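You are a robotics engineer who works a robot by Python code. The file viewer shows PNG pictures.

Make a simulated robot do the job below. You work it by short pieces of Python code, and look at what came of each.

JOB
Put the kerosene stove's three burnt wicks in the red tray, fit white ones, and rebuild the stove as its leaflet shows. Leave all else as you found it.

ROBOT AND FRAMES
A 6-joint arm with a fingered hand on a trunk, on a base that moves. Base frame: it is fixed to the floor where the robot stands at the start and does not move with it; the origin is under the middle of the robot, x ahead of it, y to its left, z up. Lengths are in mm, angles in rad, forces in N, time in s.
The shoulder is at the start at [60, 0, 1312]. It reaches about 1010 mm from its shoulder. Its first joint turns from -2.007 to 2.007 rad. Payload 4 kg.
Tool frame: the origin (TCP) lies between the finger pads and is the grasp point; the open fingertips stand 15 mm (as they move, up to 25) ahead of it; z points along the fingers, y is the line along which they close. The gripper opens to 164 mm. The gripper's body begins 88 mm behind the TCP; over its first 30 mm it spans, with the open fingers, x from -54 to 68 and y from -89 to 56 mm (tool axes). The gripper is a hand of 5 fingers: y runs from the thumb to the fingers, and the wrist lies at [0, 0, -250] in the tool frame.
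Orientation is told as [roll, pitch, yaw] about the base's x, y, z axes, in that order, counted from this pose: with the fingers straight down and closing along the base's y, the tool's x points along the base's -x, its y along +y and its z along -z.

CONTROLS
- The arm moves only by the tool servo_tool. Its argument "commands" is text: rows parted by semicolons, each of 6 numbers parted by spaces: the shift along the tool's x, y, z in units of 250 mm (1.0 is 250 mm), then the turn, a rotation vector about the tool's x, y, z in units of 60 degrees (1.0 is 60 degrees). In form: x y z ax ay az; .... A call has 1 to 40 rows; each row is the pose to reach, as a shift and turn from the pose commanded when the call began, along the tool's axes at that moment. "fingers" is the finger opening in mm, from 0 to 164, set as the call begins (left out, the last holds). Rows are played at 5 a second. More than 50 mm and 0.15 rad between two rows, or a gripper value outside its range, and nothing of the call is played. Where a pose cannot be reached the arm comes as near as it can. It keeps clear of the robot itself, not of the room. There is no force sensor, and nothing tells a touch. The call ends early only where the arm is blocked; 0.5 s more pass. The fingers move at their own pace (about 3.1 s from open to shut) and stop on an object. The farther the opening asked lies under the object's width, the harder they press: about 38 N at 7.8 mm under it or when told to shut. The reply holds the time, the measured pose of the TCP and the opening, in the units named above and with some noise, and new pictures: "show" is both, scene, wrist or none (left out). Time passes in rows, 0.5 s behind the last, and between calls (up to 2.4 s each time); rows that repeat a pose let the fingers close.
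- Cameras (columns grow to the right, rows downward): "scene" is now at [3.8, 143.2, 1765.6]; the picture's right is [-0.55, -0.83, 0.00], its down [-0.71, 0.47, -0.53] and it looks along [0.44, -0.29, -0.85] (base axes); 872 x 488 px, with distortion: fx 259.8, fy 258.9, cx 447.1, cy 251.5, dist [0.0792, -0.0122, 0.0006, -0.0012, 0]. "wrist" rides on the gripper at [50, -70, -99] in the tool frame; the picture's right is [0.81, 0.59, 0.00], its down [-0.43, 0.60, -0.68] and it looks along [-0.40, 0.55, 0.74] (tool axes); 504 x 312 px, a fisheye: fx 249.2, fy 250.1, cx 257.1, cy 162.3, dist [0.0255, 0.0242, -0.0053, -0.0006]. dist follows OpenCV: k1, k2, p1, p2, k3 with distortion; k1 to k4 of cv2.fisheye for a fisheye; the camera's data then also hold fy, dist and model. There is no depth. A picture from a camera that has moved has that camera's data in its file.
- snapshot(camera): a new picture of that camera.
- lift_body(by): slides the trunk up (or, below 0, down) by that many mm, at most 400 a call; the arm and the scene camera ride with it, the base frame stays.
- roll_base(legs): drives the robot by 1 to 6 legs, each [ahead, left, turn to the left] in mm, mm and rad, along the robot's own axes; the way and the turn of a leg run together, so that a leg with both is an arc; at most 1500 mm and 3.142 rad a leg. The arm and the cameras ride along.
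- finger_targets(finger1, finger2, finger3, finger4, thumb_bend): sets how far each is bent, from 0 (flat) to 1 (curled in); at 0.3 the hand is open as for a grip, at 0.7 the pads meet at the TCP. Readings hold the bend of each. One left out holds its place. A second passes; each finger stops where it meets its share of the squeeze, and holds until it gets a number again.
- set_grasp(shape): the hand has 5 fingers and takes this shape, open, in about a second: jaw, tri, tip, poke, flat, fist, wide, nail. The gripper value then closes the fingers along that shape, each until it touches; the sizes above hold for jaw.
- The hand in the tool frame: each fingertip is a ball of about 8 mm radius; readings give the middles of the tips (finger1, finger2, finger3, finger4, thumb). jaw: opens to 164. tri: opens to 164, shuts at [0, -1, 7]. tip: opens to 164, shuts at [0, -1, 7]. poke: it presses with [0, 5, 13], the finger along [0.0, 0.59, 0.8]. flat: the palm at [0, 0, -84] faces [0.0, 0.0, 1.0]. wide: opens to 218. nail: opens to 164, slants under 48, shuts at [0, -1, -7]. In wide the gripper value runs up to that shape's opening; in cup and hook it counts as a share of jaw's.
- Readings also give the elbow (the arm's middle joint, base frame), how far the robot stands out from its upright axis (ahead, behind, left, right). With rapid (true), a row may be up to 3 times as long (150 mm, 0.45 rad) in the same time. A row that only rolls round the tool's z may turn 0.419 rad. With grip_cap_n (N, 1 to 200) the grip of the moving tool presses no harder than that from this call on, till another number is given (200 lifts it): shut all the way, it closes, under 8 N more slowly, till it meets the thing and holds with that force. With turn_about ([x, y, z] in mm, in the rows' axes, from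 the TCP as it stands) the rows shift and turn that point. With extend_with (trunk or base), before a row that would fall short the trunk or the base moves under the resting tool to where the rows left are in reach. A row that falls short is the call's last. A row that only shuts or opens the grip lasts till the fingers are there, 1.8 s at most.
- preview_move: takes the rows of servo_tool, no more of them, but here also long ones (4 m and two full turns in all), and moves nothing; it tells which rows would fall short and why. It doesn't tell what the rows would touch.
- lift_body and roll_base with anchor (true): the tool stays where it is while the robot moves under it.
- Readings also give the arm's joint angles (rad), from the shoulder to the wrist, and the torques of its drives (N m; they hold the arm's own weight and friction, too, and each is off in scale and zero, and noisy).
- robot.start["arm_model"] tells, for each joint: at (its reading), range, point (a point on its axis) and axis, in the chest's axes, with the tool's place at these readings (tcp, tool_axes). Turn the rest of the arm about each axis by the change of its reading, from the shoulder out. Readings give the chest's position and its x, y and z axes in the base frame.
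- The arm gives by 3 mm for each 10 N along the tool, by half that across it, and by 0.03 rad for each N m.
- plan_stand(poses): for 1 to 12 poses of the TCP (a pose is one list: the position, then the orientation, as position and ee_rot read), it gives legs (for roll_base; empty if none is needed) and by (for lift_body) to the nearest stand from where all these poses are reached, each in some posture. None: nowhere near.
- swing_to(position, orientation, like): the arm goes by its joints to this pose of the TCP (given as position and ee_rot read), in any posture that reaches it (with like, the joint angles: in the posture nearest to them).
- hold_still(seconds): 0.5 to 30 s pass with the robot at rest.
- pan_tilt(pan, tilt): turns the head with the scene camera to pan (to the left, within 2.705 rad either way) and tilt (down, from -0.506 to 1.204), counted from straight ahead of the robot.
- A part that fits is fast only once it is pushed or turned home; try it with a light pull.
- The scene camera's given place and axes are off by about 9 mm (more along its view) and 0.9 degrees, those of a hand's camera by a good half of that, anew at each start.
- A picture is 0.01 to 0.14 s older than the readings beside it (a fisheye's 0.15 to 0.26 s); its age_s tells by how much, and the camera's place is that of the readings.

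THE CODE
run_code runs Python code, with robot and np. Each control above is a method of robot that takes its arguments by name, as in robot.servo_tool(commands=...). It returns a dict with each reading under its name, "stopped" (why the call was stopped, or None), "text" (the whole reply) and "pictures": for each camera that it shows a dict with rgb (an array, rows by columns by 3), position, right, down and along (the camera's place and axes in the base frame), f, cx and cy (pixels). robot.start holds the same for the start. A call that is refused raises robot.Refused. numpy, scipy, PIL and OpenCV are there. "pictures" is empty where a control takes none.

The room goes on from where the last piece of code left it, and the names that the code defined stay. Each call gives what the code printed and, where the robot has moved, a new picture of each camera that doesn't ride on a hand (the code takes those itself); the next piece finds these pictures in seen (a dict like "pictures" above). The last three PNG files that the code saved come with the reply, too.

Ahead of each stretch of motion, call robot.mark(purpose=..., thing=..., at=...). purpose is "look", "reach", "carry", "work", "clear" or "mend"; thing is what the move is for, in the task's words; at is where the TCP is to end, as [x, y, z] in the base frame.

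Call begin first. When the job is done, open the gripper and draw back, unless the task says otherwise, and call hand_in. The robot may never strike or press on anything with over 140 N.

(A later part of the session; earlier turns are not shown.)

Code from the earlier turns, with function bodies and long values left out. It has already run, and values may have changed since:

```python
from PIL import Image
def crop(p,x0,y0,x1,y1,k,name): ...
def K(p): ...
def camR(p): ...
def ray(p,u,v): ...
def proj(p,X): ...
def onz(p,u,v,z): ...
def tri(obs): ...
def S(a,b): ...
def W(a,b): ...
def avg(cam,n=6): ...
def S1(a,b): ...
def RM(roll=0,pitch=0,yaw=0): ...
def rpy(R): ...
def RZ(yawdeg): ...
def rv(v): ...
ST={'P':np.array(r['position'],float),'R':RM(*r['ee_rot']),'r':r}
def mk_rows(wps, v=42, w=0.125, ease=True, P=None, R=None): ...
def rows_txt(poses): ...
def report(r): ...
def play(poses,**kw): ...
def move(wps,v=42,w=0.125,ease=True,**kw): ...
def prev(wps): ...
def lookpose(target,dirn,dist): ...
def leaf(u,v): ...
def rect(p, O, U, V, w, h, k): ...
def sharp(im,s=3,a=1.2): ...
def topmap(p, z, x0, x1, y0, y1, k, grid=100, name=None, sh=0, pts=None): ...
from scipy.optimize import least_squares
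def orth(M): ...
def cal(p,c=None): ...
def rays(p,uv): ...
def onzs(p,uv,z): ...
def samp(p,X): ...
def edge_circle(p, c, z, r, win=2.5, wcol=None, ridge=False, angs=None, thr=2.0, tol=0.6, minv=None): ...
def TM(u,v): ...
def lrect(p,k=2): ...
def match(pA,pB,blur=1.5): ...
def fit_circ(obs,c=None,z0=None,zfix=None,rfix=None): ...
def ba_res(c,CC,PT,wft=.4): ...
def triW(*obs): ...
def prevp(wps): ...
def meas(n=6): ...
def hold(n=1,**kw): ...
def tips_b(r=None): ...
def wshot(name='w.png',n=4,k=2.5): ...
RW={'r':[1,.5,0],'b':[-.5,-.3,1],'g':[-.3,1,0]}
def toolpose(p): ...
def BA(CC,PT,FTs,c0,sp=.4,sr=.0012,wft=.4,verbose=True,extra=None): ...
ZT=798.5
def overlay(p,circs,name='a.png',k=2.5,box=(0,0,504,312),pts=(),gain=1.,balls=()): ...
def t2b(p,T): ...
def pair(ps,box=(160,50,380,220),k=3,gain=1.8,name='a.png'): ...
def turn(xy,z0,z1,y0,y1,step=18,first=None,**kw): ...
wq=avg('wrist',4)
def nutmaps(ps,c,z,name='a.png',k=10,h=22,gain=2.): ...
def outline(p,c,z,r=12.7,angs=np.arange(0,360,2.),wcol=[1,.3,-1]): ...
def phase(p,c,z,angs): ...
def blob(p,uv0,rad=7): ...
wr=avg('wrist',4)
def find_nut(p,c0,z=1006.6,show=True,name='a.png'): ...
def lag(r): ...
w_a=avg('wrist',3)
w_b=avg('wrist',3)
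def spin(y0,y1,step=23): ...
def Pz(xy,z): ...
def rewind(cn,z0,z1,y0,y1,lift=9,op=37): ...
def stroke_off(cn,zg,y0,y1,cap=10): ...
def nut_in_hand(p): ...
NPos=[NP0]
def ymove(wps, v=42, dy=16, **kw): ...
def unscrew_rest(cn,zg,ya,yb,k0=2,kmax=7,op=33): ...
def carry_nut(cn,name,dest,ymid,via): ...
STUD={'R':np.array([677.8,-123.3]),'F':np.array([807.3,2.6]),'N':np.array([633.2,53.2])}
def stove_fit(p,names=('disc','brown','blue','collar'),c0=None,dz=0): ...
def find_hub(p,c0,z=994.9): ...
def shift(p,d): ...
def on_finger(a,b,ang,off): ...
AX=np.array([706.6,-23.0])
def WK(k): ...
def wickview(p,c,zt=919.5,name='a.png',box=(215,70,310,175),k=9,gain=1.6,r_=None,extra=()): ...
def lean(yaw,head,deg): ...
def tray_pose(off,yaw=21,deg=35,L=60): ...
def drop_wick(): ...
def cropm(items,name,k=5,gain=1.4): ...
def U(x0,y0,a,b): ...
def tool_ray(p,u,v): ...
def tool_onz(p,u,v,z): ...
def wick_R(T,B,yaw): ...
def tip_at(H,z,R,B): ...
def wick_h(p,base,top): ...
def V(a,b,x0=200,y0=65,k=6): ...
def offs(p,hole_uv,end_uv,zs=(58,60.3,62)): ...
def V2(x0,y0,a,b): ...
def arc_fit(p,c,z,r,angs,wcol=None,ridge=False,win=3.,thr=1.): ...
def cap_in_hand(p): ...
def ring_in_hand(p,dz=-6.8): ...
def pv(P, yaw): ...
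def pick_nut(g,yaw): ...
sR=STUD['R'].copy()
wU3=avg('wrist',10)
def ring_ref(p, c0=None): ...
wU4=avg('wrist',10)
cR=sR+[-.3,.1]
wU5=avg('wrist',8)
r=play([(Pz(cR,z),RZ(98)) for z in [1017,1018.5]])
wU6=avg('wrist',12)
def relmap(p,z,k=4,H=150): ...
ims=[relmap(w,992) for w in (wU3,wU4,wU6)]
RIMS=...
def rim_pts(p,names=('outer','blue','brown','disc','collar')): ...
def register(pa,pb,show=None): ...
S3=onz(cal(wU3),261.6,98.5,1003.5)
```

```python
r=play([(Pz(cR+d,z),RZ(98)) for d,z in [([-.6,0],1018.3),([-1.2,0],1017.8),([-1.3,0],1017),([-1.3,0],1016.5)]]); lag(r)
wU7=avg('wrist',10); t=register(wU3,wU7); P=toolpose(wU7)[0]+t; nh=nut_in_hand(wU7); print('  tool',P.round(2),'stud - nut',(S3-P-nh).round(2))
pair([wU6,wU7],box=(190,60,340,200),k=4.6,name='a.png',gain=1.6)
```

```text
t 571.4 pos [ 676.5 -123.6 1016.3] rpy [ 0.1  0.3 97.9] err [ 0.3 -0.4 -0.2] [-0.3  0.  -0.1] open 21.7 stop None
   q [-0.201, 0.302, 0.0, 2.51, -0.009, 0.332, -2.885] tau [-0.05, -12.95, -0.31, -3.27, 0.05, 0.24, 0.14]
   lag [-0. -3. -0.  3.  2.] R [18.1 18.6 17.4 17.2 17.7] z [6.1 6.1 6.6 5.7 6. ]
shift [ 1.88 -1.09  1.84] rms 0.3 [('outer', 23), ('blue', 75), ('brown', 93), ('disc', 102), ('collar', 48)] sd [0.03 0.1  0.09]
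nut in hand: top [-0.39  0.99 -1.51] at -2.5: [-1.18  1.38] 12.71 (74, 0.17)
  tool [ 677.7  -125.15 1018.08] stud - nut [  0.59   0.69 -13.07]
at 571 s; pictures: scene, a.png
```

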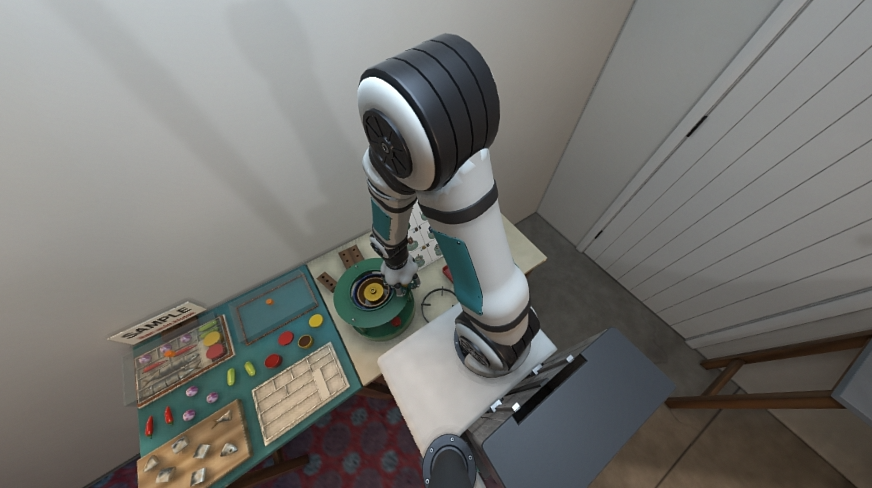

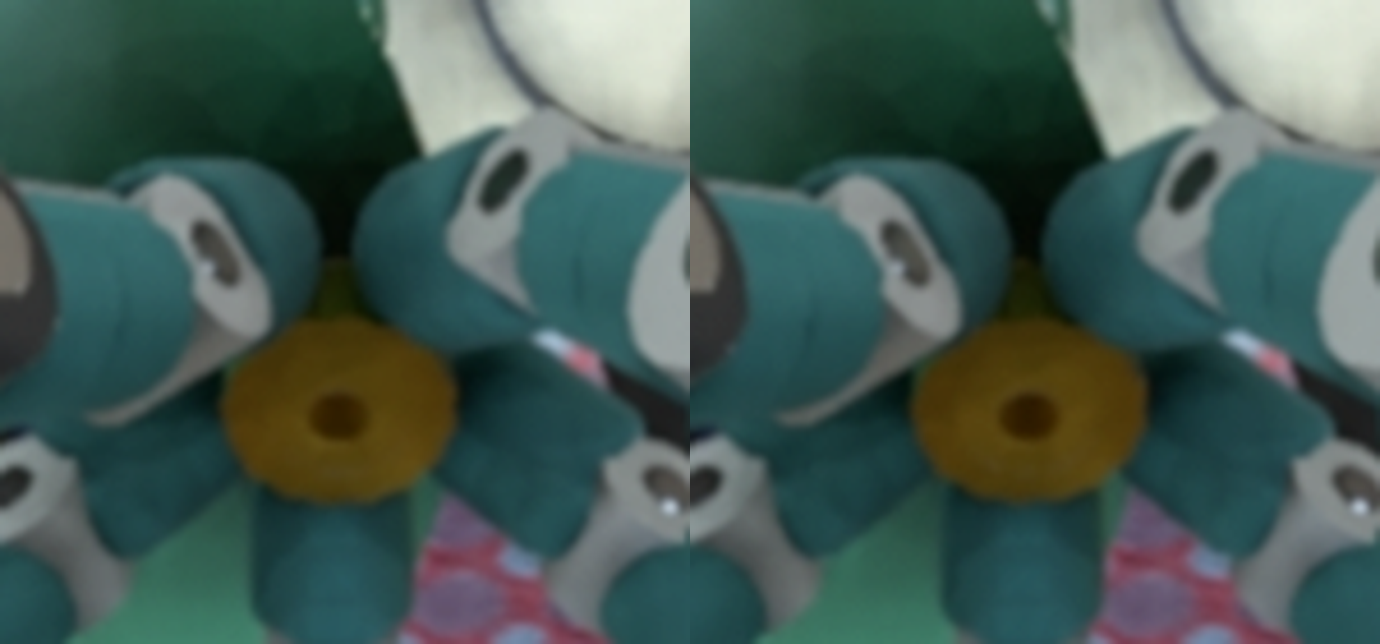

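```python
cR=cR+[-.9,.2]; print(cR)
r=play([(Pz(cR,z),RZ(98)) for z in [1015,1013.5,1012.3]]); lag(r)
wU8=avg('wrist',10); t=register(wU3,wU8); P=toolpose(wU8)[0]+t; nh=nut_in_hand(wU8); print('  tool',P.round(2),'stud - nut',(S3-P-nh).round(2))
```

```text
[ 676.6 -123. ]
t 572.2 pos [ 677.1 -122.7 1013.8] rpy [ 0.1  0.3 97.9] err [0.5 0.3 1.5] [-0.3  0.  -0.1] open 21.9 stop None
   q [-0.201, 0.316, 0.0, 2.505, -0.01, 0.323, -2.883] tau [1.15, -12.11, -0.19, -3.7, 0.05, 0.09, 0.11]
   lag [ 3. -3. -0.  3.  2.] R [17.2 18.6 17.4 17.2 17.7] z [6.9 6.1 6.6 5.7 6. ]
shift [ 1.35 -0.42  0.97] rms 0.3 [('outer', 26), ('blue', 93), ('brown', 115), ('disc', 101), ('collar', 53)] sd [0.03 0.1  0.08]
nut in hand: top [-0.56  1.05 -1.65] at -2.5: [-1.2   1.36] 12.71 (74, 0.12)
  tool [ 678.28 -124.6  1013.21] stud - nut [ 0.18  0.08 -8.06]
at 572 s; pictures: scene
```

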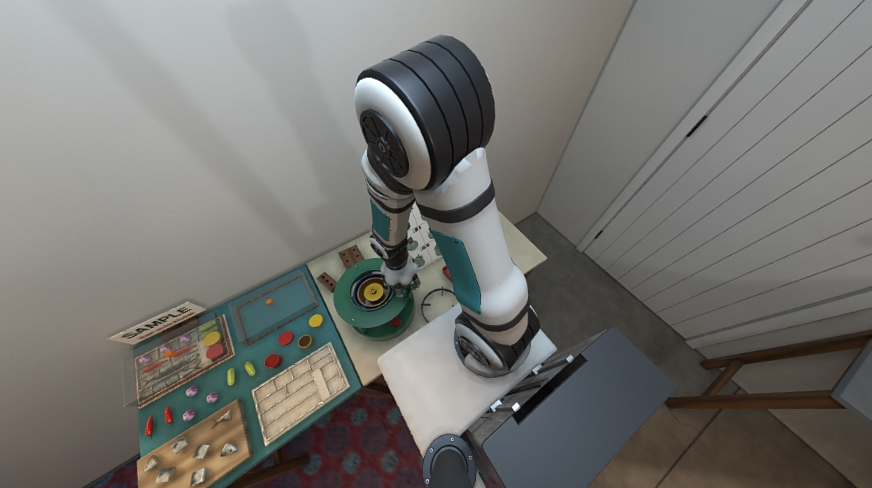

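```python
robot.mark(purpose='work',thing='first brass nut',at=[676.8,-123.1,1009])
cR=np.array([676.8,-123.1])
r=play([(Pz(cR,z),RZ(98)) for z in [1011.3,1010.5]]); lag(r)
r=turn(cR,1010.5,1009.8,98,-230,step=21,first=8); ST['yaw']=-230; lag(r)
wU9=avg('wrist',8); nh=nut_in_hand(wU9); print(toolpose(wU9)[0], 'nut top',toolpose(wU9)[0][2]+nh[2])
pair([wU8,wU9],box=(190,60,340,200),k=4.6,name='a.png',gain=1.6)
```

```text
t 572.9 pos [ 677.1 -122.8 1013.4] rpy [ 0.1  0.3 97.9] err [0.3 0.3 2.9] [-0.3  0.  -0.1] open 22.0 stop None
   q [-0.199, 0.318, 0.0, 2.505, -0.009, 0.319, -2.887] tau [0.93, -11.72, 0.02, -3.2, 0.02, 0.31, 0.05]
   lag [ 3. -3.  3.  3. -0.] R [17.2 18.6 17.3 17.2 17.2] z [6.9 6.1 5.4 5.7 5.9]
t 576.7 pos [ 677.4 -122.6 1011.7] rpy [ -0.2  -0.1 129.7] err [0.6 0.5 1.9] [ 0.2 -0.1 -0.3] open 21.0 stop None
   q [-0.194, 0.319, 0.0, 2.508, 0.009, 0.314, 2.819] tau [1.37, -11.89, 0.17, -2.86, -0.12, 0.1, 0.13]
   lag [ 3. -3.  3.  3. -1.] R [17.2 18.6 17.3 17.2 18. ] z [6.9 6.1 5.4 5.7 5.7]
nut in hand: top [-0.85  0.96 -1.37] at -2.5: [-1.82  0.87] 12.73 (74, 0.16)
[ 676.63 -123.21 1012.29] nut top 1010.9198399190158
at 577 s; pictures: scene, a.png
```

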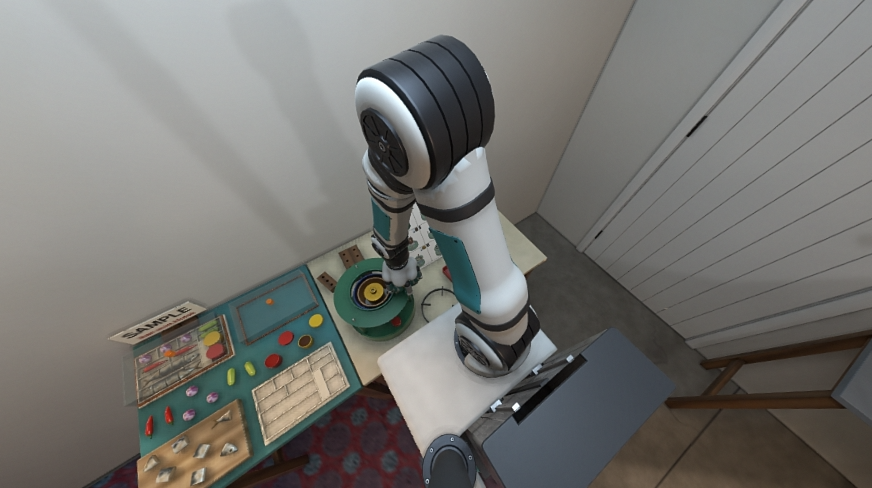

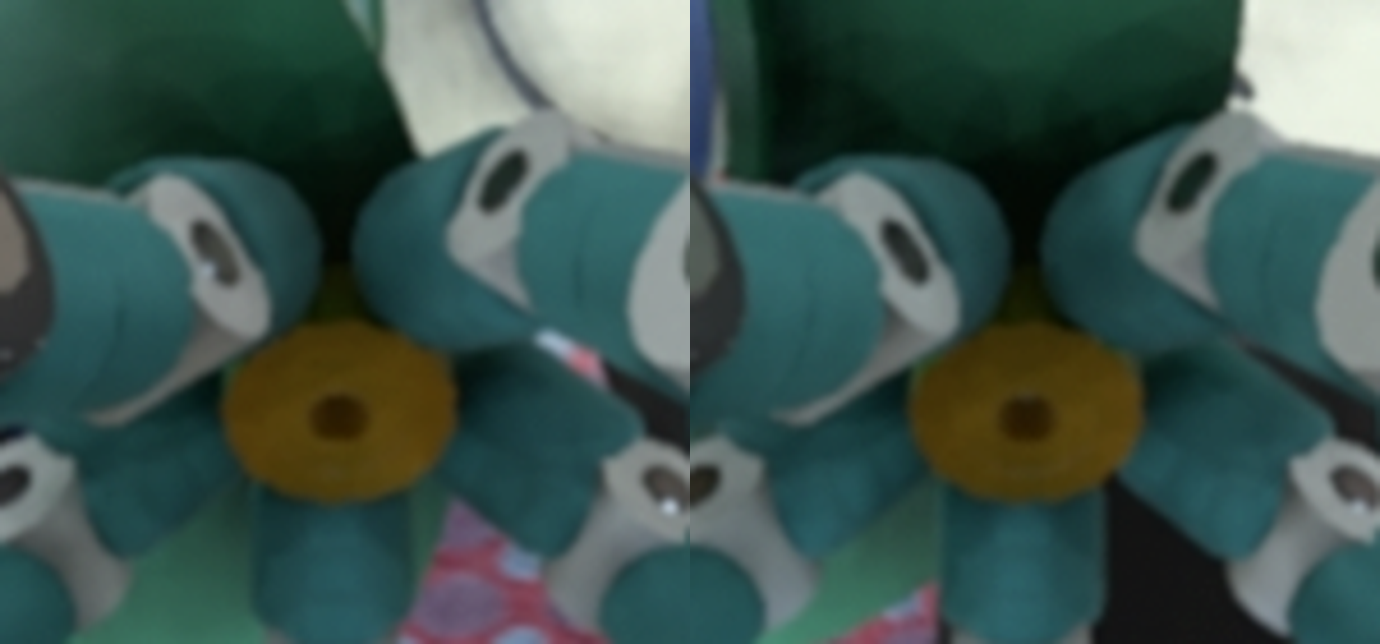

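```python
def back(cn,z1,y1,lift=7,op=33):
    y0=ST['yaw']; z0=ST['P'][2]; zt=max(z0,z1)+lift
    poses=[(Pz(cn,z),RZ(y0)) for z in [z0,z0+1,zt-2.5,zt]]+[(Pz(cn,zt),RZ(y)) for y in spin(y0,y1)]+[(Pz(cn,(zt+z1)/2-1),RZ(y1)),(Pz(cn,z1),RZ(y1))]
    r=play(poses,fingers=op); ST['yaw']=y1; return r
def stroke(cn,y1,dz=-1.1,cap=11,step=21,close=True):
    y0=ST['yaw']; z0=ST['P'][2]; n=int(np.ceil(abs(y1-y0)/step)); a=np.arange(1,n+1)/n
    if abs(y1-y0)>100: a=np.r_[.4/n,a]
    poses=([(Pz(cn,z0),RZ(y0))]*4 if close else [])+[(Pz(cn,z0+dz*t),RZ(y0+(y1-y0)*t)) for t in a]
    r=play(poses,fingers=12,grip_cap_n=cap); ST['yaw']=y1; lag(r); return r
def nut_top(n=6):
    w=avg('wrist',n); nh=nut_in_hand(w); P=toolpose(w)[0]; print('   nut top z %.1f'%((P[2]+ST['r']['position'][2])/2+nh[2])); return w
r=back(cR,1010.0,98); wV0=nut_top()
r=stroke(cR,-230); wV1=nut_top()
r=back(cR,1009.6,98); wV2=nut_top()
r=stroke(cR,-230); wV3=nut_top()
pair([wV0,wV1,wV2,wV3],box=(220,100,310,190),k=4,name='a.png',gain=1.8)
```

```text
t 582.2 pos [ 677.5 -123.8 1010.2] rpy [ 0.1  0.2 98.1] err [ 0.7 -0.7  0.2] [-0.2  0.   0.1] open 32.2 stop None
   q [-0.199, 0.323, 0.0, 2.505, -0.009, 0.314, -2.89] tau [0.2, -13.48, 0.23, -4.02, 0.26, -0.19, 0.07]
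nut in hand: top [-0.93  1.58 -0.8 ] at -2.5: [-2.22  2.23] 12.82 (74, 0.14)
   nut top z 1009.8
t 587.5 pos [ 677.  -125.1 1008.3] rpy [  0.3  -0.2 129.7] err [ 0.2 -2.  -0.6] [-0.1  0.3 -0.3] open 21.3 stop None
   q [-0.194, 0.33, 0.0, 2.501, 0.007, 0.318, 2.819] tau [-0.88, -14.04, 0.01, -5.26, 0.41, -0.23, 0.08]
   lag [  5.   4. -16.   3.   1.] R [16.6 16.3 17.4 18.4 18.1] z [5.5 5.6 6.4 5.6 6.3]
nut in hand: top [-0.98  2.12  0.63] at -2.5: [-3.71  1.89] 13.02 (74, 0.15)
   nut top z 1009.8
t 593.0 pos [ 677.2 -122.7 1009.2] rpy [ 0.1  0.2 97.9] err [ 0.4  0.4 -0.4] [-0.2  0.  -0.1] open 33.9 stop None
   q [-0.199, 0.326, 0.0, 2.505, -0.009, 0.311, -2.89] tau [0.72, -12.89, -0.33, -4.41, 0.12, -0.26, 0.13]
nut in hand: top [-1.04  2.11 -1.08] at -2.5: [-2.09  2.64] 12.78 (74, 0.17)
   nut top z 1008.6
t 598.3 pos [ 677.3 -123.8 1008.9] rpy [ -0.1  -0.1 130. ] err [ 0.5 -0.7  0.4] [ 0.1 -0.1  0. ] open 21.9 stop None
   q [-0.195, 0.328, 0.0, 2.506, 0.007, 0.304, 2.813] tau [0.7, -12.04, 0.26, -5.0, 0.26, -0.32, 0.21]
   lag [ 3. -2. -7.  2.  3.] R [18.2 17.7 17.7 18.1 17.7] z [6.2 6.2 5.7 5.2 7. ]
nut in hand: top [-1.43  1.24 -0.57] at -2.5: [-3.05  1.09] 12.86 (74, 0.16)
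   nut top z 1008.1
at 598 s; pictures: scene, a.png
```

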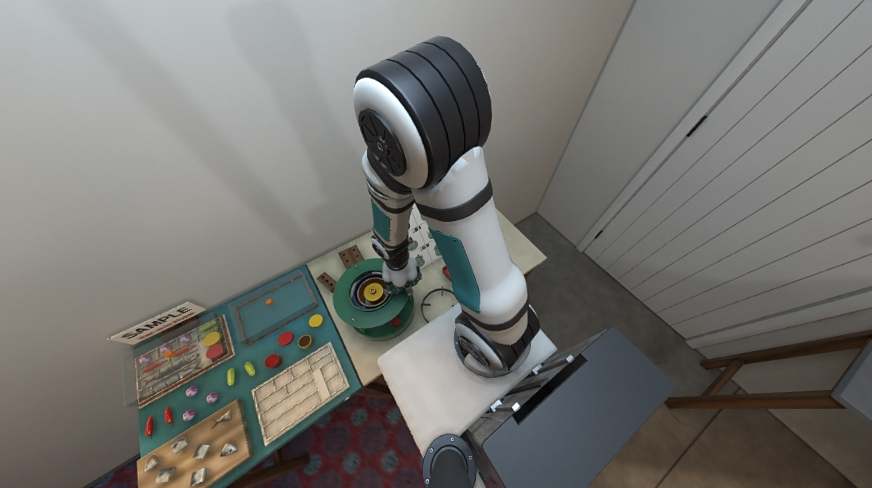

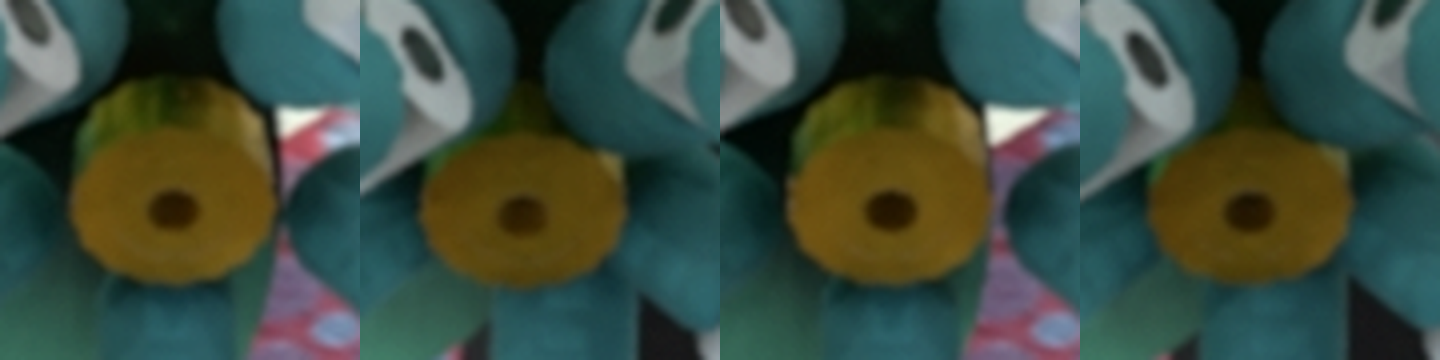

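```python
cR=cR+[-.3,.6]
r=back(cR,1009.2,98); wV4=nut_top()
r=stroke(cR,-230,dz=-.9); wV5=nut_top()
pair([wV2,wV4,wV5,w_b],box=(220,100,310,190),k=4,name='a.png',gain=1.8)
for w in (w_a,w_b,wr,wq): P=toolpose(w)[0]; nh=nut_in_hand(w); print(P[2]+nh[2])
```

```text
t 603.8 pos [ 676.8 -122.  1010.2] rpy [-0.1 -0.1 98.1] err [0.3 0.5 1. ] [ 0.1 -0.   0.1] open 33.6 stop None
   q [-0.197, 0.326, 0.0, 2.505, 0.01, 0.309, -2.913] tau [0.1, -12.45, -0.33, -4.59, 0.22, -0.41, 0.15]
nut in hand: top [-2.05  1.75 -2.7 ] at -2.5: [-1.9   1.68] 12.58 (74, 0.14)
   nut top z 1007.4
t 609.1 pos [ 677.5 -121.9 1008.4] rpy [  0.2   0.1 129.7] err [1.  0.6 0.1] [-0.2  0.1 -0.3] open 21.1 stop None
   q [-0.202, 0.33, 0.0, 2.501, -0.012, 0.312, 2.843] tau [0.3, -11.63, 0.0, -3.61, -0.05, 0.15, 0.12]
   lag [-10.   5.   1.   0.   2.] R [17.9 19.2 18.4 17.1 17.5] z [6.  7.4 6.8 5.7 6.5]
nut in hand: top [-1.6  -0.25 -1.38] at -2.5: [-2.52 -0.36] 12.77 (71, 0.13)
   nut top z 1007.2
nut in hand: top [ 1.25 -1.44 -0.16] at -2.5: [-0.46 -0.72] 12.91 (62, 0.18)
1007.3496761979816
nut in hand: top [ 1.19 -1.48 -0.61] at -2.5: [-0.17 -0.91] 12.87 (62, 0.19)
1006.6785391744592
nut in hand: top [-1.69 -3.49 -1.42] at -2.5: [-1.83 -2.66] 12.75 (74, 0.14)
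1006.7361468875455
nut in hand: top [ 6.47 -1.08 -7.01] at -2.5: [ 6.61 -4.43] 12.0 (28, 0.29)
1002.6379766709433
at 609 s; pictures: scene, a.png
```

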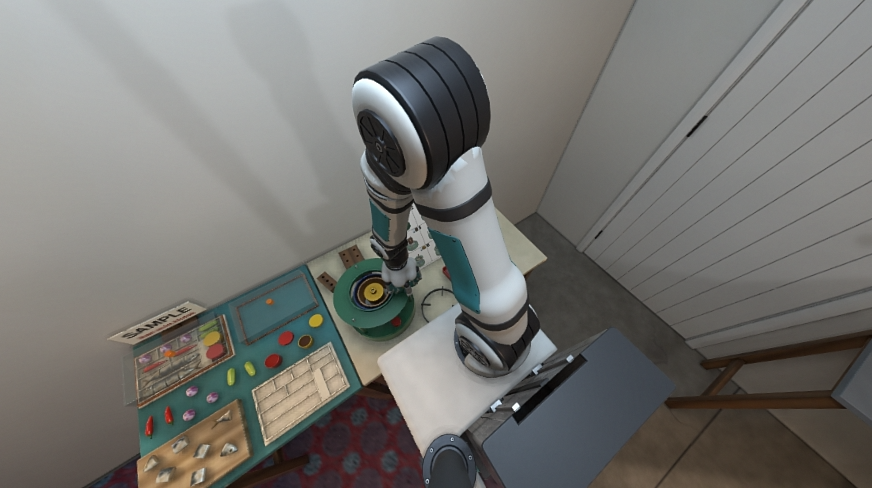

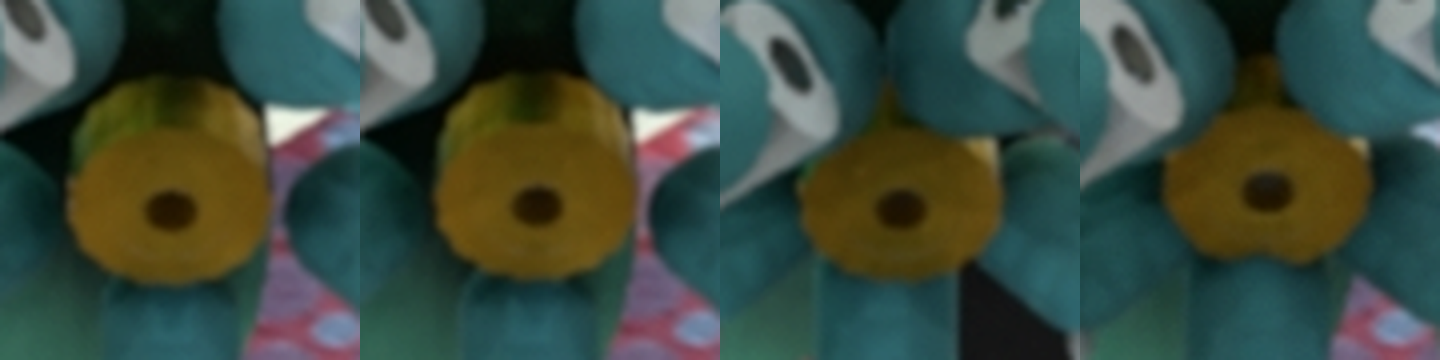

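```python
cR=np.array([676.4,-122.8])
def mlag(r):
    t=np.array(r['fingertips']); a=np.degrees(np.arctan2(t[:,1],t[:,0])); return ((a-[-18,54,126,198,270]+180)%360-180).mean()
r=back(cR,1008.8,98); wV6=nut_top()
y=98; first=True
while y>-229:
    y=max(-230,y-82); r=stroke(cR,y,dz=-.15,step=17,close=first); first=False
    print('   mean lag',round(mlag(r),1),'tau7',r['joint torques'][6])
    if mlag(r)<-5 or abs(r['joint torques'][6]-.11)>.13: break
wV7=nut_top()
pair([wV6,wV7],box=(200,80,330,200),k=5,name='a.png',gain=1.8)
```

```text
t 614.4 pos [ 676.1 -122.5 1010.3] rpy [ 0.1  0.2 98. ] err [-0.3  0.3  1.5] [-0.2  0.1 -0. ] open 31.8 stop None
   q [-0.201, 0.325, 0.0, 2.505, -0.007, 0.314, -2.892] tau [-0.24, -12.91, 0.04, -3.52, 0.16, -0.29, 0.14]
nut in hand: top [-1.55  2.06 -5.78] at -2.5: [0.84 0.9 ] 12.18 (74, 0.14)
   nut top z 1004.7
t 617.3 pos [ 676.6 -122.5 1009.6] rpy [-0.1  0.1 15.8] err [0.2 0.3 1. ] [-0.1  0.  -0.2] open 20.6 stop None
   q [-0.197, 0.328, 0.0, 2.503, 0.002, 0.312, -1.47] tau [-0.17, -12.03, -0.3, -4.69, 0.07, -0.08, 0.08]
   lag [-0. -0.  2. -0.  1.] R [18.  17.6 17.4 18.2 18.3] z [6.8 7.  6.6 6.7 6.2]
   mean lag 0.4 tau7 0.08
t 618.8 pos [ 676.5 -122.4 1009.3] rpy [ -0.2  -0.2 -65.8] err [0.1 0.4 0.8] [-0.3  0.1  0.2] open 21.0 stop None
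   q [-0.199, 0.328, 0.0, 2.503, -0.007, 0.314, -0.033] tau [-0.37, -13.04, 0.06, -5.05, 0.43, -0.21, 0.23]
   lag [ 0. -1. -3. -3.  1.] R [17.5 17.3 17.5 17.5 18.3] z [7.  5.6 6.7 5.6 6.2]
   mean lag -1.1 tau7 0.23
t 620.3 pos [ 676.7 -124.1 1009.2] rpy [   0.1   -0.2 -147.5] err [ 0.3 -1.3  0.9] [-0.2  0.2  0.5] open 21.4 stop None
   q [-0.197, 0.328, 0.0, 2.506, -0.003, 0.311, 1.386] tau [-1.23, -13.21, -0.22, -3.68, 0.63, -0.16, 0.44]
   lag [-5. 13.  2. -6.  1.] R [18.7 17.1 16.3 16.8 18.3] z [5.5 6.3 6.3 6.  6.2]
   mean lag 1.1 tau7 0.44
nut in hand: top [-1.05 -0.33 -2.48] at -2.5: [-1.06 -0.27] 12.61 (63, 0.2)
   nut top z 1006.9
at 620 s; pictures: scene, a.png
```

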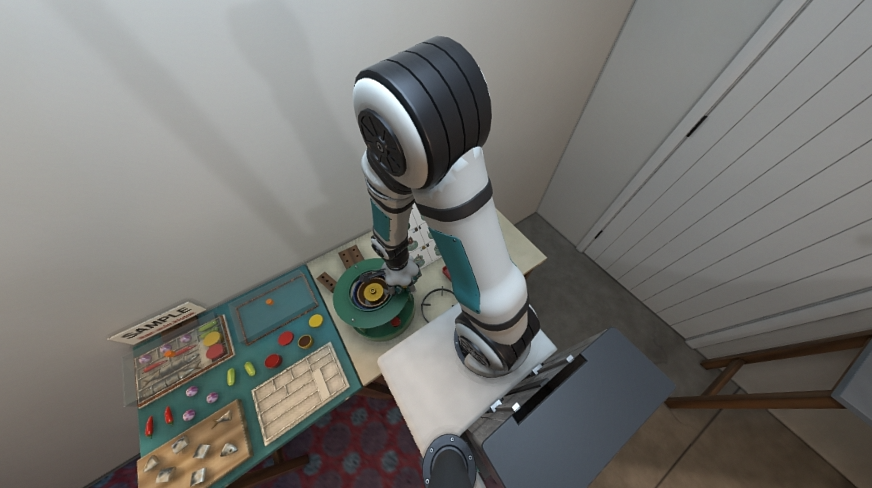

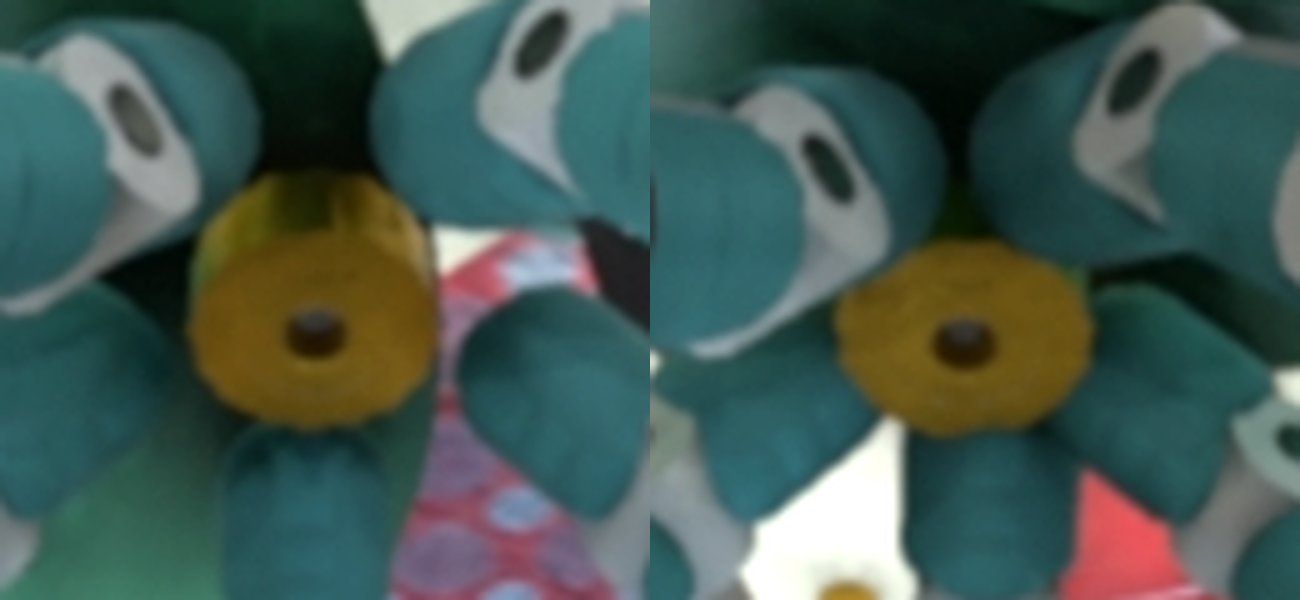

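```python
def nut_phase(p):
    P,R=toolpose(p); q=cal(p); nh=nut_in_hand(p); c=P[:2]+nh[:2]; z=P[2]+nh[2]; d=c-q['position'][:2]; a0=np.degrees(np.arctan2(d[1],d[0]))
    ph=phase(q,c,z,a0+np.arange(-110,111,2.))[3]; print('   phase',ph[1:]); 
    im=rect(q,[c[0]+16,c[1]+16,z],np.array([0,-1.,0]),np.array([-1.,0,0]),32,32,14); return im
i0=nut_phase(wV7)
r=stroke(cR,ST['yaw']-11,dz=0,step=6,close=False); wV8=avg('wrist',10); i1=nut_phase(wV8)
Image.fromarray(np.clip(np.hstack([i0,i1]).astype(float)*2.2,0,255).astype(np.uint8)).save('a.png')
```

```text
nut in hand: top [-1.05 -0.33 -2.48] at -2.5: [-1.06 -0.27] 12.61 (63, 0.2)
   phase (np.float64(0.05), np.float64(1.8))
t 621.2 pos [ 674.6 -123.  1009.6] rpy [   0.2   -0.2 -158.8] err [-1.8 -0.2  1.2] [-0.2  0.2  0.2] open 22.0 stop None
   q [-0.199, 0.326, 0.0, 2.506, -0.009, 0.312, 1.592] tau [0.08, -13.49, 0.06, -5.52, 0.34, -0.84, 0.48]
   lag [20.  7. 20. 19.  1.] R [19.6 17.2 16.4 17.6 18.3] z [6.  7.1 4.7 4.8 6.2]
nut in hand: top [-0.44 -0.53 -2.6 ] at -2.5: [-0.39 -0.38] 12.57 (54, 0.19)
   phase (np.float64(0.08), np.float64(-6.2))
at 621 s; pictures: scene, a.png
```

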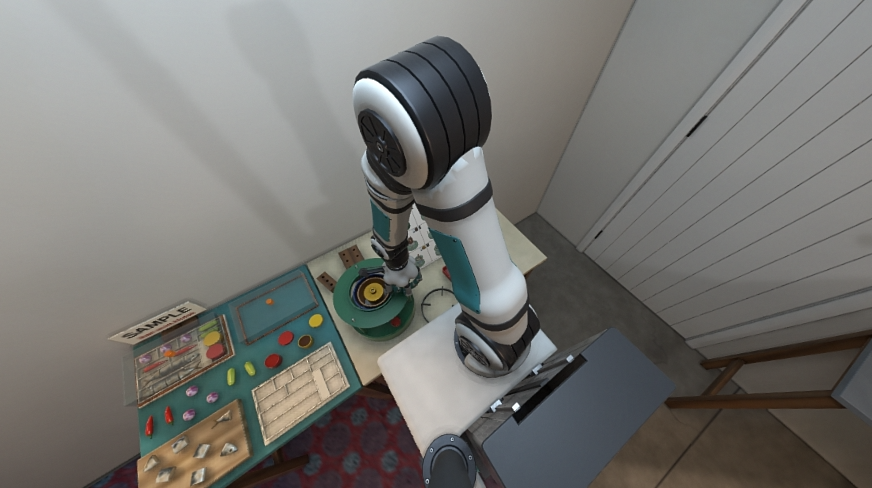

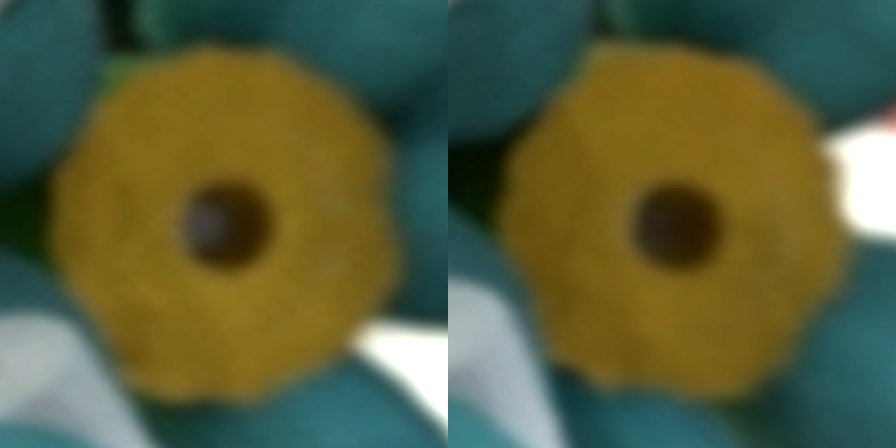

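```python
r=stroke(cR,ST['yaw']-15,dz=0,step=6,close=False); print(mlag(r)); wV9=avg('wrist',10); i2=nut_phase(wV9)
Image.fromarray(np.clip(np.hstack([i0,i1,i2]).astype(float)*2.2,0,255).astype(np.uint8)).save('a.png')
```

```text
t 622.4 pos [ 675.5 -122.8 1010.6] rpy [   0.2   -0.2 -174. ] err [-0.9  0.   2.2] [-0.2  0.1 -0. ] open 21.6 stop None
   q [-0.202, 0.326, 0.0, 2.505, -0.012, 0.312, 1.864] tau [0.4, -11.94, 0.01, -5.08, 0.22, -0.62, 0.22]
   lag [ 3. -4.  5. -2.  1.] R [19.2 18.2 16.9 17.2 18.3] z [6.5 7.  5.4 7.1 6.2]
0.6181778288683972
nut in hand: top [-0.75 -0.81 -2.89] at -2.5: [-0.59 -0.49] 12.53 (58, 0.19)
   phase (np.float64(0.1), np.float64(-0.6))
at 622 s; pictures: scene, a.png
```

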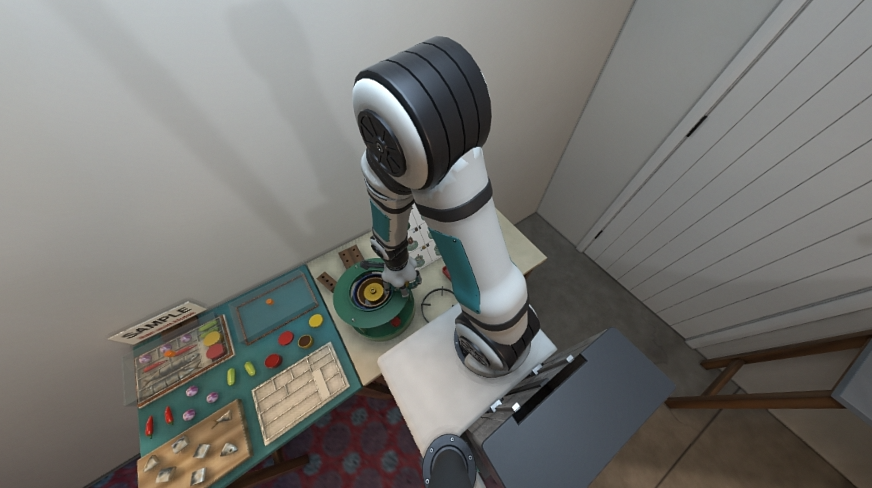

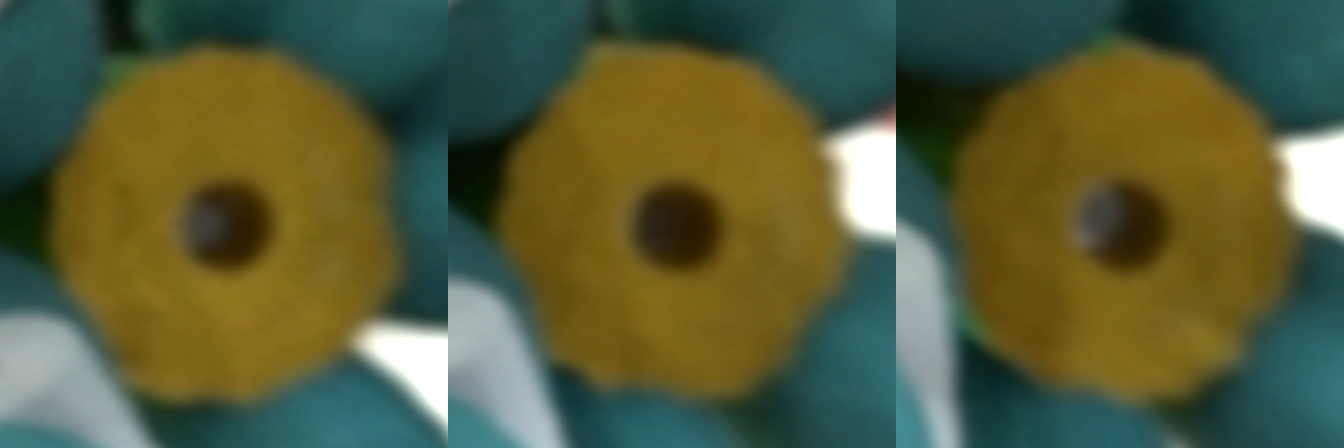

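```python
r=hold(2,fingers=31); wX0=avg('wrist',12); j0=nut_phase(wX0)
r=stroke(cR,ST['yaw']-11,dz=0,step=6,cap=15); print('lag',mlag(r))
r=stroke(cR,ST['yaw']-22.5,dz=0,step=6,cap=15,close=False); print('lag',mlag(r))
r=hold(2,fingers=31); wX1=avg('wrist',12); j1=nut_phase(wX1)
Image.fromarray(np.clip(np.hstack([j0,j1]).astype(float)*2.2,0,255).astype(np.uint8)).save('a.png')
pair([wX0,wX1],box=(220,100,310,190),k=8,name='b.png',gain=2)
```

```text
t 624.1 pos [ 676.3 -123.2 1009.5] rpy [   0.2   -0.1 -174.3] err [-0.1 -0.4  1.1] [-0.2  0.  -0.3] open 30.7 stop None
   q [-0.201, 0.328, 0.0, 2.505, -0.009, 0.312, 1.862] tau [0.55, -12.1, -0.43, -4.49, -0.04, -0.42, 0.17]
nut in hand: top [-1.45 -0.76 -2.27] at -2.5: [-1.53 -0.9 ] 12.62 (51, 0.16)
   phase (np.float64(0.16), np.float64(-1.2))
t 626.8 pos [ 676.7 -123.2 1009.1] rpy [  0.1   0.1 175. ] err [ 0.3 -0.4  0.8] [-0.1 -0.1 -0. ] open 21.8 stop None
   q [-0.199, 0.328, 0.0, 2.506, -0.002, 0.307, 2.04] tau [0.48, -12.97, 0.18, -4.75, 0.29, -0.19, 0.22]
   lag [-6. -2. -4. -2.  0.] R [17.5 18.2 17.  17.9 17.1] z [5.5 5.9 6.5 6.  5.8]
lag -2.8433376162209756
t 628.1 pos [ 677.  -123.1 1008.5] rpy [  0.3  -0.1 153.2] err [ 0.6 -0.3  0.1] [-0.3  0.2  0.7] open 22.0 stop None
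   q [-0.199, 0.332, 0.0, 2.499, -0.007, 0.316, 2.428] tau [-0.56, -12.72, 0.15, -4.36, 0.75, 0.15, 0.52]
   lag [  1. -12. -15. -12.   0.] R [16.9 16.9 18.3 17.9 17.1] z [5.1 5.3 6.2 6.7 5.8]
lag -7.657997671294822
t 629.8 pos [ 677.1 -123.  1008.7] rpy [  0.3  -0.1 152.9] err [ 0.7 -0.2  0.4] [-0.3  0.3  0.4] open 31.9 stop None
   q [-0.201, 0.33, 0.0, 2.503, -0.007, 0.312, 2.436] tau [0.26, -13.55, 0.46, -4.11, 0.32, -0.24, 0.11]
nut in hand: top [-1.42  0.46 -0.73] at -2.5: [-2.75 -0.31] 12.85 (72, 0.19)
   phase (np.float64(0.11), np.float64(0.1))
at 630 s; pictures: scene, a.png, b.png
```

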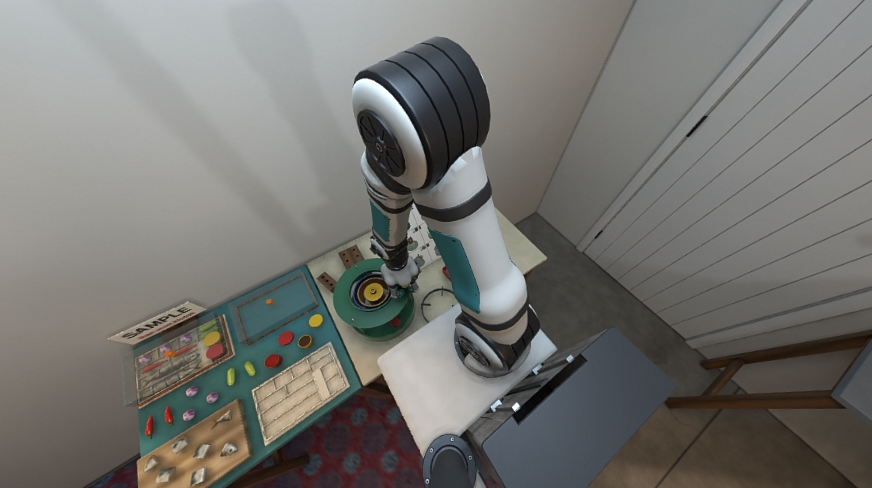

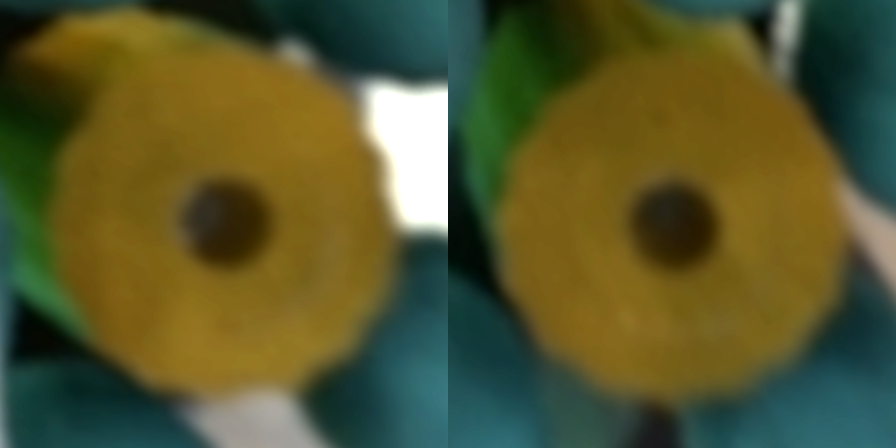

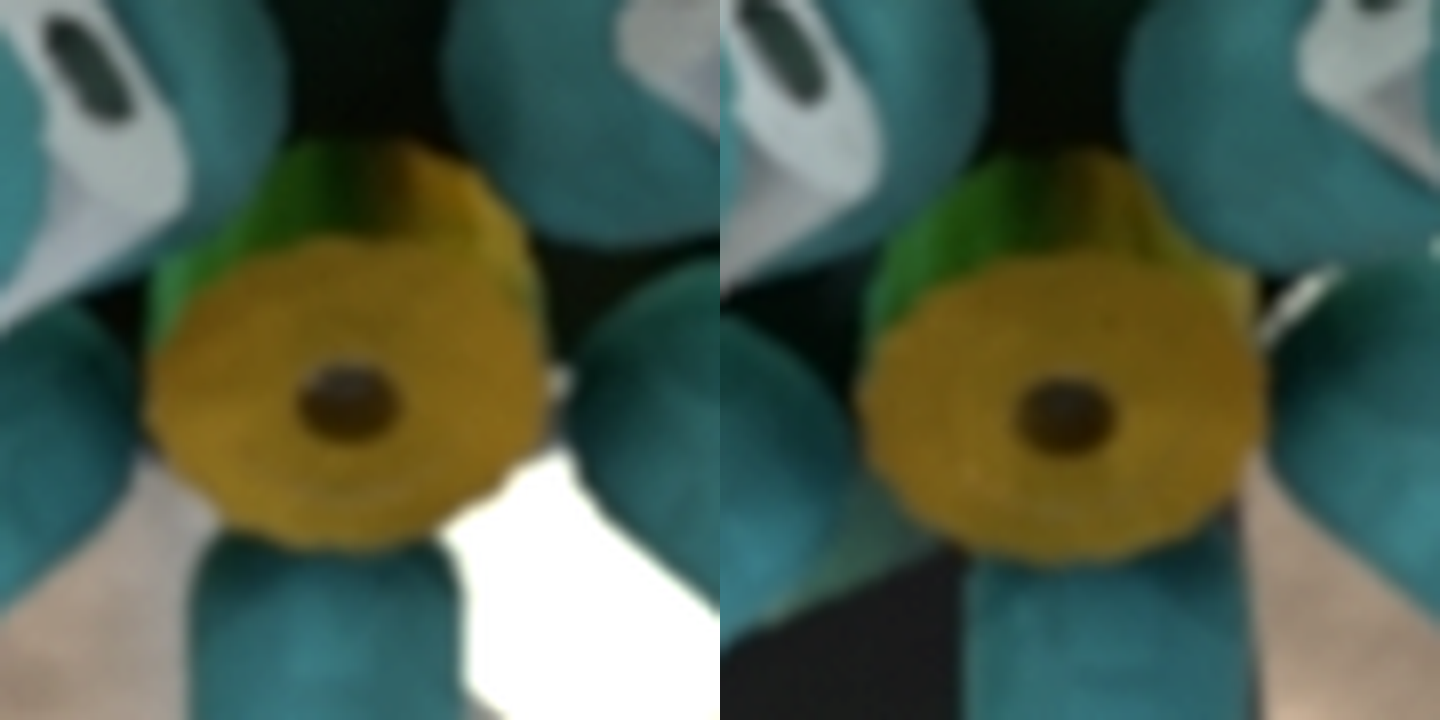

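```python
n1=np.array(NPos[1][:2])
robot.mark(purpose='reach',thing='second brass nut',at=[*n1,814.8])
y0=ST['yaw']
r=ymove([(Pz(cR,1028),y0,10),([690,-160,1040],y0+25,30),([700,-260,1020],y0+70,40),([645,-390,900],-45,40),(Pz(n1,862),-20,26),(Pz(n1,846),-20,12),(Pz(n1,840),-20,4)],dy=15,fingers=35,grip_cap_n=11); lag(r)
wU10=avg('wrist',8)
c_=find_nut(wU10,n1,ZT+14); print(c_-toolpose(wU10)[0][:2])
overlay(cal(wU10),[(c_,ZT+14,12.6)],'a.png',k=6,box=(170,30,350,190),gain=1.3)
```

```text
t 634.5 pos [ 625.8 -415.   841.5] rpy [  0.1  -0.1 -20.2] err [0.5 0.7 1.5] [ 0.  -0.1 -0.2] open 35.0 stop None
   q [0.826, 0.908, 0.0, 2.346, -0.023, -0.113, -1.838] tau [-0.05, -18.12, 0.49, 0.06, 0.21, -0.1, 0.05]
   lag [-1. -1. -1.  2.  1.] R [25.6 25.4 26.7 25.8 26. ] z [6.6 7.5 6.5 5.9 6.2]
nut [ 625.5  -415.44   12.02] (63, 0.18) phase (np.float64(0.09), np.float64(9.8))
[0.23 0.54]
at 635 s; pictures: scene, a.png
```

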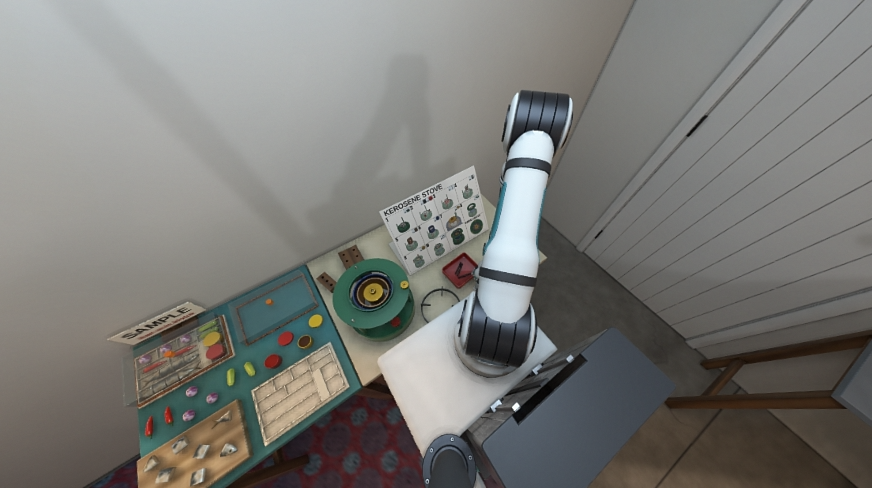

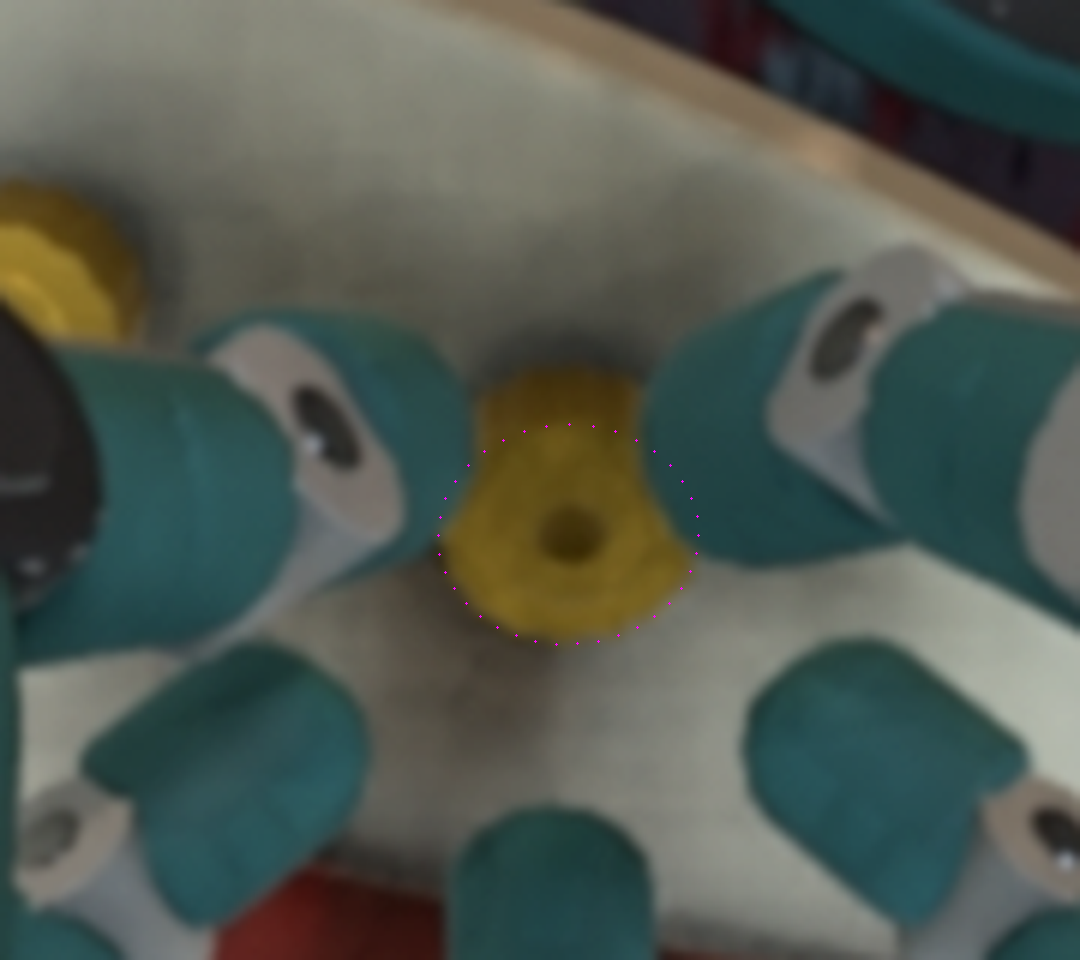

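```python
gn=n1+[-.5,.5]
r=pick_nut(gn,-20)
robot.mark(purpose='carry',thing='second brass nut',at=[807.3,2.6,1014])
r=play([(Pz(gn,z),RZ(-20)) for z in [815,818,824,833]]); lag(r)
wU11=avg('wrist',6); nh=nut_in_hand(wU11)
assert 19<r['opening']<24 and -4.5<nh[2]<0
sF=STUD['F'].copy()
r=ymove([([645,-390,895],-10,30),([708,-250,1035],35,38),([790,-40,1064],92,36),(Pz(sF,1063),106,20),(Pz(sF,1058),106,4)],dy=8.3); lag(r)
wF0=avg('wrist',12); nhF=nut_in_hand(wF0); print(toolpose(wF0)[0])
overlay(cal(wF0),[(sF,1003.5,3),(sF,992,4)],'a.png',k=18,box=(235,70,290,120),gain=1.5)
overlay(cal(wF0),[(sF,1003.5,3),(sF,992,4)],'b.png',k=2.5,gain=1.2)
```

```text
t 635.8 pos [ 624.3 -415.7  815.4] rpy [  0.1  -0.1 -20.2] err [-0.5 -0.5  2.1] [ 0.  -0.1 -0.2] open 35.1 stop None
   q [0.826, 0.993, 0.0, 2.3, -0.014, -0.152, -1.847] tau [-0.26, -17.32, -0.43, -0.07, 0.09, -0.14, 0.1]
   lag [-1.  0. -1.  2.  1.] R [25.6 25.1 26.7 25.8 26. ] z [6.6 6.8 6.5 5.9 6.2]
t 637.2 pos [ 624.4 -415.4  815.5] rpy [  0.2   0.  -20.2] err [-0.4 -0.2  2.2] [ 0.2 -0.1 -0.2] open 20.2 stop None
   q [0.826, 0.993, 0.0, 2.3, -0.021, -0.152, -1.84] tau [0.21, -18.06, 0.28, -0.23, 0.08, -0.41, 0.15]
   lag [ 4. -1.  2. -3. -0.] R [18.1 18.4 17.9 16.9 17.1] z [5.4 7.  5.9 6.2 6.3]
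t 638.4 pos [ 624.1 -415.7  832.4] rpy [  0.1  -0.1 -20.2] err [-0.7 -0.5 -0.6] [ 0.  -0.1 -0.2] open 20.2 stop None
   q [0.827, 0.934, 0.0, 2.337, -0.021, -0.131, -1.841] tau [-0.05, -17.84, 0.17, 0.31, 0.18, -0.18, 0.12]
   lag [-0. -4.  1. -3. -0.] R [18.1 19.3 18.4 16.9 17.1] z [6.6 6.  5.5 6.2 6.3]
nut in hand: top [ 0.99  0.51 -1.64] at -2.5: [1.59 0.96] 12.7 (71, 0.18)
t 643.4 pos [ 807.4    3.5 1058.5] rpy [ -0.2   0.  105.7] err [0.1 0.9 0.5] [ 0.  -0.2 -0.3] open 20.0 stop None
   q [-0.339, 0.496, 0.0, 1.983, 0.0, 0.66, -2.896] tau [0.7, -19.81, 0.06, -7.44, 0.12, -0.22, 0.05]
   lag [-0. -1.  1. -3. -0.] R [18.1 18.2 18.4 16.9 17.1] z [6.6 6.1 5.5 6.2 6.3]
nut in hand: top [-1.08  0.87 -2.06] at -2.5: [-1.42  0.98] 12.66 (74, 0.15)
[ 808.06    0.7  1057.3 ]
at 643 s; pictures: scene, a.png, b.png
```

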